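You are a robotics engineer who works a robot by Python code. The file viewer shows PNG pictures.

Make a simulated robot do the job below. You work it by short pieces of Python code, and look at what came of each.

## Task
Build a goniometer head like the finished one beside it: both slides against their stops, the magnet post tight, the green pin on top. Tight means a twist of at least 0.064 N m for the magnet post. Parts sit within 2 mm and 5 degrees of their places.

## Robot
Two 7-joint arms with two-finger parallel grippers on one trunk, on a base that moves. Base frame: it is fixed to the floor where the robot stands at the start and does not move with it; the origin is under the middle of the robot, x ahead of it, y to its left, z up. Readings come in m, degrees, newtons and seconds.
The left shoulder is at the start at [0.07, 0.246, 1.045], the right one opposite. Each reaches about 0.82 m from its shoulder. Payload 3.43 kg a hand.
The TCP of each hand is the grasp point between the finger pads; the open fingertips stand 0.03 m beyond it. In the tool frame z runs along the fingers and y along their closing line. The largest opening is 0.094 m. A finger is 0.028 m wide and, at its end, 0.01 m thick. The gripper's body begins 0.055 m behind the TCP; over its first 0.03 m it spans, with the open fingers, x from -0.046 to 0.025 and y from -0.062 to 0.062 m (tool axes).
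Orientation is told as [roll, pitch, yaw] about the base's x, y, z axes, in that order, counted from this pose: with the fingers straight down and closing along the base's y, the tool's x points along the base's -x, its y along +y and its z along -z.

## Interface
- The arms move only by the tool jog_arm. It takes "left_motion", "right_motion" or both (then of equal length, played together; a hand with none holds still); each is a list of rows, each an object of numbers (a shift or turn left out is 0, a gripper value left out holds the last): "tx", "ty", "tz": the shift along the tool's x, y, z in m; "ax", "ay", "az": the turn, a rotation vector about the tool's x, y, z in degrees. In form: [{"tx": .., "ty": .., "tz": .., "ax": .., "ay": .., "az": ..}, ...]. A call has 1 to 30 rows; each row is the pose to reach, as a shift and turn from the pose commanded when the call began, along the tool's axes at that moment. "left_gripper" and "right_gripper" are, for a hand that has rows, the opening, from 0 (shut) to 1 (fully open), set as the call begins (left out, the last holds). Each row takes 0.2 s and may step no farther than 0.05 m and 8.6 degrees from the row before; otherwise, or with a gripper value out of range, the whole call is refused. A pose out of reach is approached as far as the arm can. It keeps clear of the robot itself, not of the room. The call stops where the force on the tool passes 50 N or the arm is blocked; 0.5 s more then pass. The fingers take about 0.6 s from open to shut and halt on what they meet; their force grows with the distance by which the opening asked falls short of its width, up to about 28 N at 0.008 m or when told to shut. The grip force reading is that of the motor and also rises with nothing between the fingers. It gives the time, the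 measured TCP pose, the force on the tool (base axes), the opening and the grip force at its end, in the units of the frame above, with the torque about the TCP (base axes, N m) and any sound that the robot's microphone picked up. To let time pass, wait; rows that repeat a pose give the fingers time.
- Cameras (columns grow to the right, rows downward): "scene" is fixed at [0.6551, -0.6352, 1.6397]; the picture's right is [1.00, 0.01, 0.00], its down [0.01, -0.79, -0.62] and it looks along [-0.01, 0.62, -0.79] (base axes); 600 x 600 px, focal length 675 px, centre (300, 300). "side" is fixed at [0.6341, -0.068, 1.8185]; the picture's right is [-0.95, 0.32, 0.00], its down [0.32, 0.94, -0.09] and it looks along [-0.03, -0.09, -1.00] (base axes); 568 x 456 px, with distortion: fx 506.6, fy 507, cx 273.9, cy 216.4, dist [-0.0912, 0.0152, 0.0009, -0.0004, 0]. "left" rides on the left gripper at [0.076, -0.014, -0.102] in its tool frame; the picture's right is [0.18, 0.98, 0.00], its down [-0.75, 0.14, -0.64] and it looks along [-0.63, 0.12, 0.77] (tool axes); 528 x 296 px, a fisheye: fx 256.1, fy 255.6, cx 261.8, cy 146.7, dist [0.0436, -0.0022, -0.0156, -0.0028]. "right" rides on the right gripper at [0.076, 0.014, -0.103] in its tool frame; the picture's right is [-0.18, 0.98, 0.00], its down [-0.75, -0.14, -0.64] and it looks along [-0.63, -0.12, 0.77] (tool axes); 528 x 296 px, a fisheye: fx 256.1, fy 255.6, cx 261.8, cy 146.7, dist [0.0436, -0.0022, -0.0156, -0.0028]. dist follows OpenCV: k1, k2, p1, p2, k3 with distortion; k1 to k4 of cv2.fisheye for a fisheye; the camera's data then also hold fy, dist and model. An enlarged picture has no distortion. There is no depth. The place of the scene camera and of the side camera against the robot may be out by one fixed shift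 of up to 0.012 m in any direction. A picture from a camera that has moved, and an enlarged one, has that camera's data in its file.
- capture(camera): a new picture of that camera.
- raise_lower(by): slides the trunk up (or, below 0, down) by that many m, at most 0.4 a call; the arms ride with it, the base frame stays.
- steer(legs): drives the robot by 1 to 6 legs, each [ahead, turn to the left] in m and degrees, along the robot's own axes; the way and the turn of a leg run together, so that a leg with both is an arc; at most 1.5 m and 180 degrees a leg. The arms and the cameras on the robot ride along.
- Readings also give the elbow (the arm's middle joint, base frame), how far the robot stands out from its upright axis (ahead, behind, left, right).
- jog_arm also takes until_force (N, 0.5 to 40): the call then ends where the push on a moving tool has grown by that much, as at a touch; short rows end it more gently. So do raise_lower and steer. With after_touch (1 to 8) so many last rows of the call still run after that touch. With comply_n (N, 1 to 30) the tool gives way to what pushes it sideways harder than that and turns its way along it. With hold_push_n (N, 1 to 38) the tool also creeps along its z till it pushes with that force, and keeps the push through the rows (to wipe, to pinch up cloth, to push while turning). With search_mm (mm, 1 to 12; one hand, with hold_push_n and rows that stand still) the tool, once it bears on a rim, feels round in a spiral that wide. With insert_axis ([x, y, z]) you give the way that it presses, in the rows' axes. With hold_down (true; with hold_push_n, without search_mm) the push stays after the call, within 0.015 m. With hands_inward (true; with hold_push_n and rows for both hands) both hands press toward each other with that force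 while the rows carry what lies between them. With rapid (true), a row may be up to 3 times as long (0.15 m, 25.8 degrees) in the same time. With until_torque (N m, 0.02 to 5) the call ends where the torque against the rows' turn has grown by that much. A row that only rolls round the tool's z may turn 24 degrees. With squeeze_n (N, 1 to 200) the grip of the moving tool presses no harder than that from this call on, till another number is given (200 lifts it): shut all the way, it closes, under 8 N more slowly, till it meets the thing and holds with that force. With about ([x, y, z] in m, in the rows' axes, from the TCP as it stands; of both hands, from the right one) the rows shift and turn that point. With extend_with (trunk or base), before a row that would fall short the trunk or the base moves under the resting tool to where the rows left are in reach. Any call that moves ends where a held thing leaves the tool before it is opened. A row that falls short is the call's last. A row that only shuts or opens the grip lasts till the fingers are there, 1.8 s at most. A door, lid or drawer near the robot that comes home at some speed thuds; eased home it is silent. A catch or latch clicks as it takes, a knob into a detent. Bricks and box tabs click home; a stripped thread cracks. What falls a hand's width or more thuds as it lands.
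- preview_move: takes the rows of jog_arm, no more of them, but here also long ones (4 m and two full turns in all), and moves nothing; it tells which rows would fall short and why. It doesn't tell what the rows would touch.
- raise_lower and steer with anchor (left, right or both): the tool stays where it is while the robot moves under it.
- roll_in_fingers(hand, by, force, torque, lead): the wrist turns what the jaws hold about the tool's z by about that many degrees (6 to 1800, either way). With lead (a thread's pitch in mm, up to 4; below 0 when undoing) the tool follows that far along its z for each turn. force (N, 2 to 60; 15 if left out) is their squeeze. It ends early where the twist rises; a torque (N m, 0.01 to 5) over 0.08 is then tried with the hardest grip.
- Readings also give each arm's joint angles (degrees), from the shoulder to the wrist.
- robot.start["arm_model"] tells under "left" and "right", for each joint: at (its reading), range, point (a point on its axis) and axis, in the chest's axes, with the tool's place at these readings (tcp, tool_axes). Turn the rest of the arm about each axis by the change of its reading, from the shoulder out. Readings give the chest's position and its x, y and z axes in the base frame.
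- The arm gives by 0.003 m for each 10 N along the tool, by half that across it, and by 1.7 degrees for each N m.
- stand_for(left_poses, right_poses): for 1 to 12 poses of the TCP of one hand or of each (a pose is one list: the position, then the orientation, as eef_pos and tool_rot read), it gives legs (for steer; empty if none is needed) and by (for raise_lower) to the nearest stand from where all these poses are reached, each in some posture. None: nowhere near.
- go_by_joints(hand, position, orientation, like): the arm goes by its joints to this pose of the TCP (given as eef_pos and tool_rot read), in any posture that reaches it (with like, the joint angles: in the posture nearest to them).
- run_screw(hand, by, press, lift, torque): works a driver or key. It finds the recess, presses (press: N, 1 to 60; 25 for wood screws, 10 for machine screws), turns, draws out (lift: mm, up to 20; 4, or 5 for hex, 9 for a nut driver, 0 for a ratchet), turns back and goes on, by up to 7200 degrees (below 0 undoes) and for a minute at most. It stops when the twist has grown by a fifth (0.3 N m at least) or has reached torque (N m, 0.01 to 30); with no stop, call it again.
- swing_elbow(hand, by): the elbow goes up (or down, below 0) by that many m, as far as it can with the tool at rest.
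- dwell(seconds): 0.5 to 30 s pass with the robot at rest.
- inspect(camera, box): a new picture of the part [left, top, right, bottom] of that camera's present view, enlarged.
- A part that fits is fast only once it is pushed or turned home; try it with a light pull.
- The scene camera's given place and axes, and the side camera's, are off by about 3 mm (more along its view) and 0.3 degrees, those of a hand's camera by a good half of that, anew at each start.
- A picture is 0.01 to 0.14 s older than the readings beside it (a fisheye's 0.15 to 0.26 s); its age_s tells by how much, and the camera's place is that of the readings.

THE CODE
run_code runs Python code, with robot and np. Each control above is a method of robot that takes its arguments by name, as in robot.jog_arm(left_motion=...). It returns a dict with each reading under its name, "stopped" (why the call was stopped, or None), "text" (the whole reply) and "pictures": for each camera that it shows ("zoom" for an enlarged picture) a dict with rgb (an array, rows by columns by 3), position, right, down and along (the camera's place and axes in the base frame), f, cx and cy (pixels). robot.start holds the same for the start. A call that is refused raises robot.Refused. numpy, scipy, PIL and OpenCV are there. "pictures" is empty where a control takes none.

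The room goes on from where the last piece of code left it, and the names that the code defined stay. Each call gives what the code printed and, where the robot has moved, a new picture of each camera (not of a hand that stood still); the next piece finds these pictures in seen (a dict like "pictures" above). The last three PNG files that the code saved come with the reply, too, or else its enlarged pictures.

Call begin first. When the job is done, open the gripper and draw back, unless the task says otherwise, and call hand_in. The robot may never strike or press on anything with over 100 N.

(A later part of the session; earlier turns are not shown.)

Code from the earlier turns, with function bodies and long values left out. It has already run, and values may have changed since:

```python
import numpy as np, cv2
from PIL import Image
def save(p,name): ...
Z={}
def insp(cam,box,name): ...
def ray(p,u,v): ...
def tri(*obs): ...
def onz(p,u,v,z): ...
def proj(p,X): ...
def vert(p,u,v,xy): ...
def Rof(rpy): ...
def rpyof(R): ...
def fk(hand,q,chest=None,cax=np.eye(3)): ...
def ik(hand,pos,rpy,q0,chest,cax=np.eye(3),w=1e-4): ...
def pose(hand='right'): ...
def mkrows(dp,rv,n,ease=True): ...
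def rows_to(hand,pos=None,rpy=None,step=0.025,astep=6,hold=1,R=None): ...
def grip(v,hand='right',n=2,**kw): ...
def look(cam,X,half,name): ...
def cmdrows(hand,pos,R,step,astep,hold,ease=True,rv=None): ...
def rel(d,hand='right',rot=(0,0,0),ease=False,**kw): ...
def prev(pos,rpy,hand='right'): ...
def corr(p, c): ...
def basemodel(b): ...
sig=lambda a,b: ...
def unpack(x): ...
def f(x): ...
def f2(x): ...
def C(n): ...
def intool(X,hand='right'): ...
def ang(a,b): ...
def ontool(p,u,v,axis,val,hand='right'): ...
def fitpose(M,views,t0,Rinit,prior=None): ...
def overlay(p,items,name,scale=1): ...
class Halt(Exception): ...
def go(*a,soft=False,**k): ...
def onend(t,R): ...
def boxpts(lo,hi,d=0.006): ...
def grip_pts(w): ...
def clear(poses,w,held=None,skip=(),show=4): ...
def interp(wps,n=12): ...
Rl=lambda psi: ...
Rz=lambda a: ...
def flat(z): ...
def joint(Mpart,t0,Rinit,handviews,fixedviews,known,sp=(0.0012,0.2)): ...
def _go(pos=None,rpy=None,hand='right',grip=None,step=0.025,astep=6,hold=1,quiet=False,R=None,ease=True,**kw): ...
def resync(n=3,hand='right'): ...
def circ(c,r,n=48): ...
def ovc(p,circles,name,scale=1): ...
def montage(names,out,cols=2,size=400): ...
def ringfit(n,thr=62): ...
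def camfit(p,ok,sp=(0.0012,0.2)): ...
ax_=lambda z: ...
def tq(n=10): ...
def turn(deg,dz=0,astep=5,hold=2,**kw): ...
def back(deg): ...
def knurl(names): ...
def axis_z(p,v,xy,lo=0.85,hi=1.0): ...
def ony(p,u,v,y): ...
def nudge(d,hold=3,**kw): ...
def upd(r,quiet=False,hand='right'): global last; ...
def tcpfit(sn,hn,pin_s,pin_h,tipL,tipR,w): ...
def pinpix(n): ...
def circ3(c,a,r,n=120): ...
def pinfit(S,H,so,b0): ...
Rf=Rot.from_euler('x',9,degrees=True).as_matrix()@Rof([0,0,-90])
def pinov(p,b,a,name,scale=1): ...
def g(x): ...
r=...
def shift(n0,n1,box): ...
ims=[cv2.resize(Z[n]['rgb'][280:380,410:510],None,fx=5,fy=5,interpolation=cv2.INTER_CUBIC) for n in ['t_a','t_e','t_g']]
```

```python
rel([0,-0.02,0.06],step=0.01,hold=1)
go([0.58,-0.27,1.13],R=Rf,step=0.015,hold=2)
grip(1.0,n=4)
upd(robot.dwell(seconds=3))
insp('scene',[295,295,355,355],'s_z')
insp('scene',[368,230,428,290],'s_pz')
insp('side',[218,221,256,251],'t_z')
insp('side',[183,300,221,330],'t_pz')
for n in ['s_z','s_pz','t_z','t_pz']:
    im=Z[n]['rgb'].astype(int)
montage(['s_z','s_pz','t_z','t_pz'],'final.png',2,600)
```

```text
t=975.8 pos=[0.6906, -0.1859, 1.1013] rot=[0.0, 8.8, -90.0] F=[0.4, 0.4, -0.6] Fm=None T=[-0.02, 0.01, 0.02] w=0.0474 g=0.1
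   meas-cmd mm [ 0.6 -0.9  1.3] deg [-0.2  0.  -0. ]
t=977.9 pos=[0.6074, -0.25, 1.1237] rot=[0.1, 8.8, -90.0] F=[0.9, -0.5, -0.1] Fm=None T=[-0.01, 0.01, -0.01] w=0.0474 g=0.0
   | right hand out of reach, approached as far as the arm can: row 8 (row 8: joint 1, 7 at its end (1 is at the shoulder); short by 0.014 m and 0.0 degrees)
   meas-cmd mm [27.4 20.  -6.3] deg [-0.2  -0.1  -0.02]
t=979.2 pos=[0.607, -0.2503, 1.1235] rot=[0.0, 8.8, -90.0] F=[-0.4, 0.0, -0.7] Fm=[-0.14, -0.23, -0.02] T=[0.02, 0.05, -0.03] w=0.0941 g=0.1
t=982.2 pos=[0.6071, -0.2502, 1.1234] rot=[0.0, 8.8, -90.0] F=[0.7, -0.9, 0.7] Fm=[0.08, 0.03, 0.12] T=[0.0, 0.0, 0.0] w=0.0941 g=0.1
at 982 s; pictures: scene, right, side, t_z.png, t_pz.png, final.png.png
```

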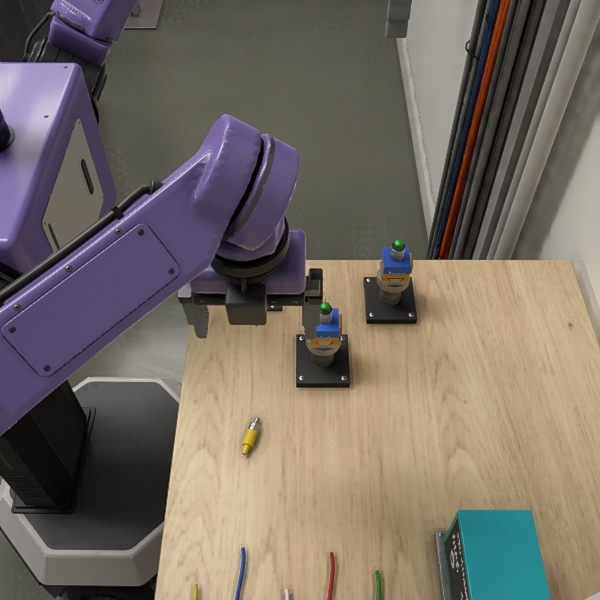

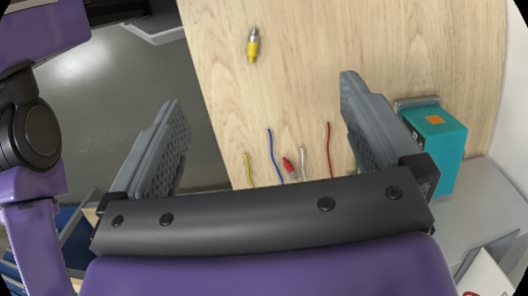

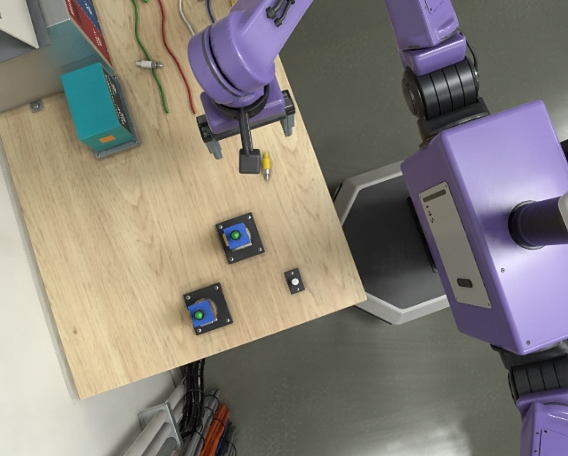

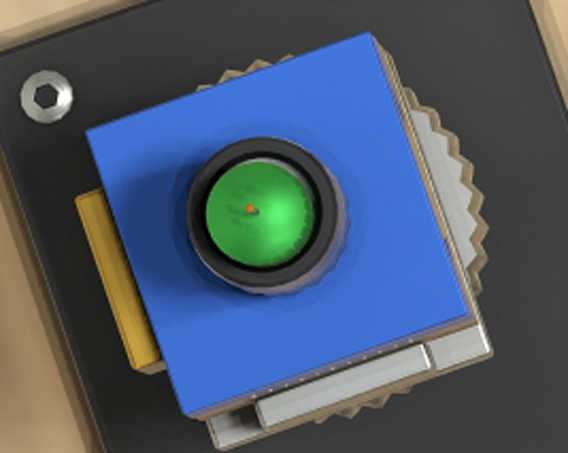

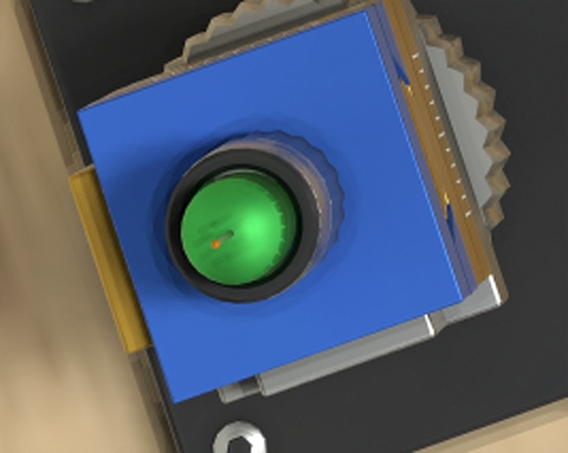

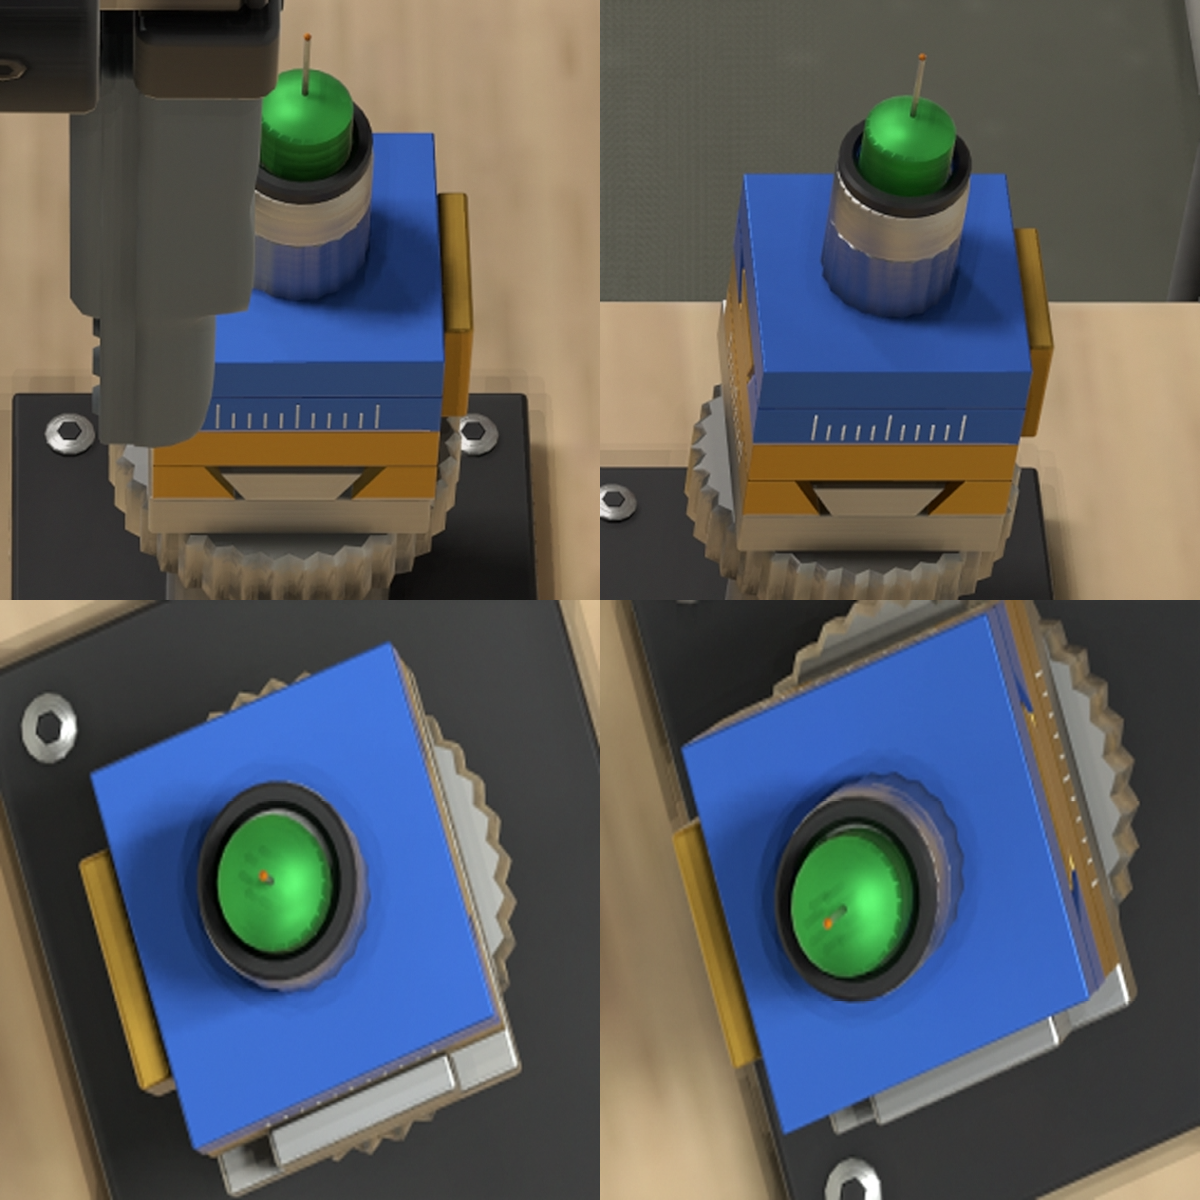

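```python
t1,e1=tri((C('s_z'),307.5,37.5),(C('t_z'),250,209)); t2,e2=tri((C('s_pz'),322,57.5),(C('t_pz'),216,244))
print('ours tip',t1,e1,'pattern tip',t2,e2)
def ctr(sn,tn,sp,tp):
    pts=np.array([tri((C(sn),*s),(C(tn),*t))[0] for s,t in zip(sp,tp)]); return pts.mean(0)
c1=ctr('s_e','t_z',[(155,361),(443,361),(433,133),(153,133)],[(371,32),(85,130),(185,414),(468,314)])
c2=ctr('s_pz','t_pz',[(164,372),(430,371),(406,174),(145,174)],[(366,12),(79,111),(174,402),(462,299)])
print('tip - blue top centre mm: ours',((t1-c1)*1000).round(1),'pattern',((t2-c2)*1000).round(1))
print('blue top',c1,c2)
s0=robot.start['pictures']
Image.fromarray(np.hstack([s0['side']['rgb'],seen['side']['rgb']])).save('cmp_side.png')
Image.fromarray(np.hstack([s0['scene']['rgb'],seen['scene']['rgb']])).save('cmp_scene.png')
```

```text
ours tip [ 0.6808 -0.1301  0.9921] [0.0, 0.0] pattern tip [ 0.7794 -0.0245  0.9925] [0.0002, 0.0002]
tip - blue top centre mm: ours [ 0.3  0.7 41.7] pattern [ 0.  0. 42.]
blue top [ 0.6805 -0.1307  0.9505] [ 0.7793 -0.0245  0.9505]
at 982 s; pictures: cmp_side.png, cmp_scene.png
```

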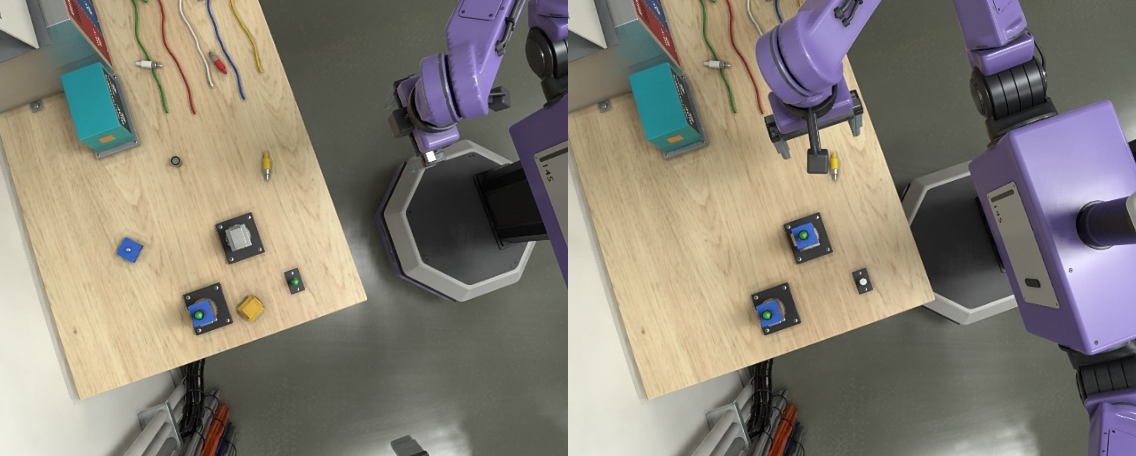

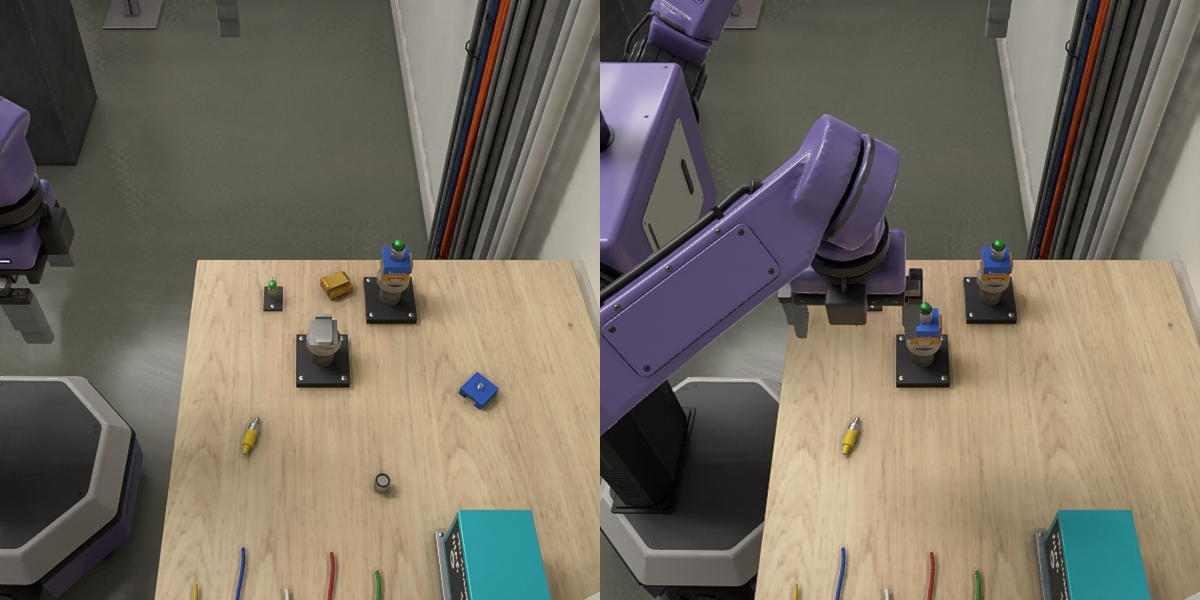

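Request:
hand_in()

```text
Handed in.
```

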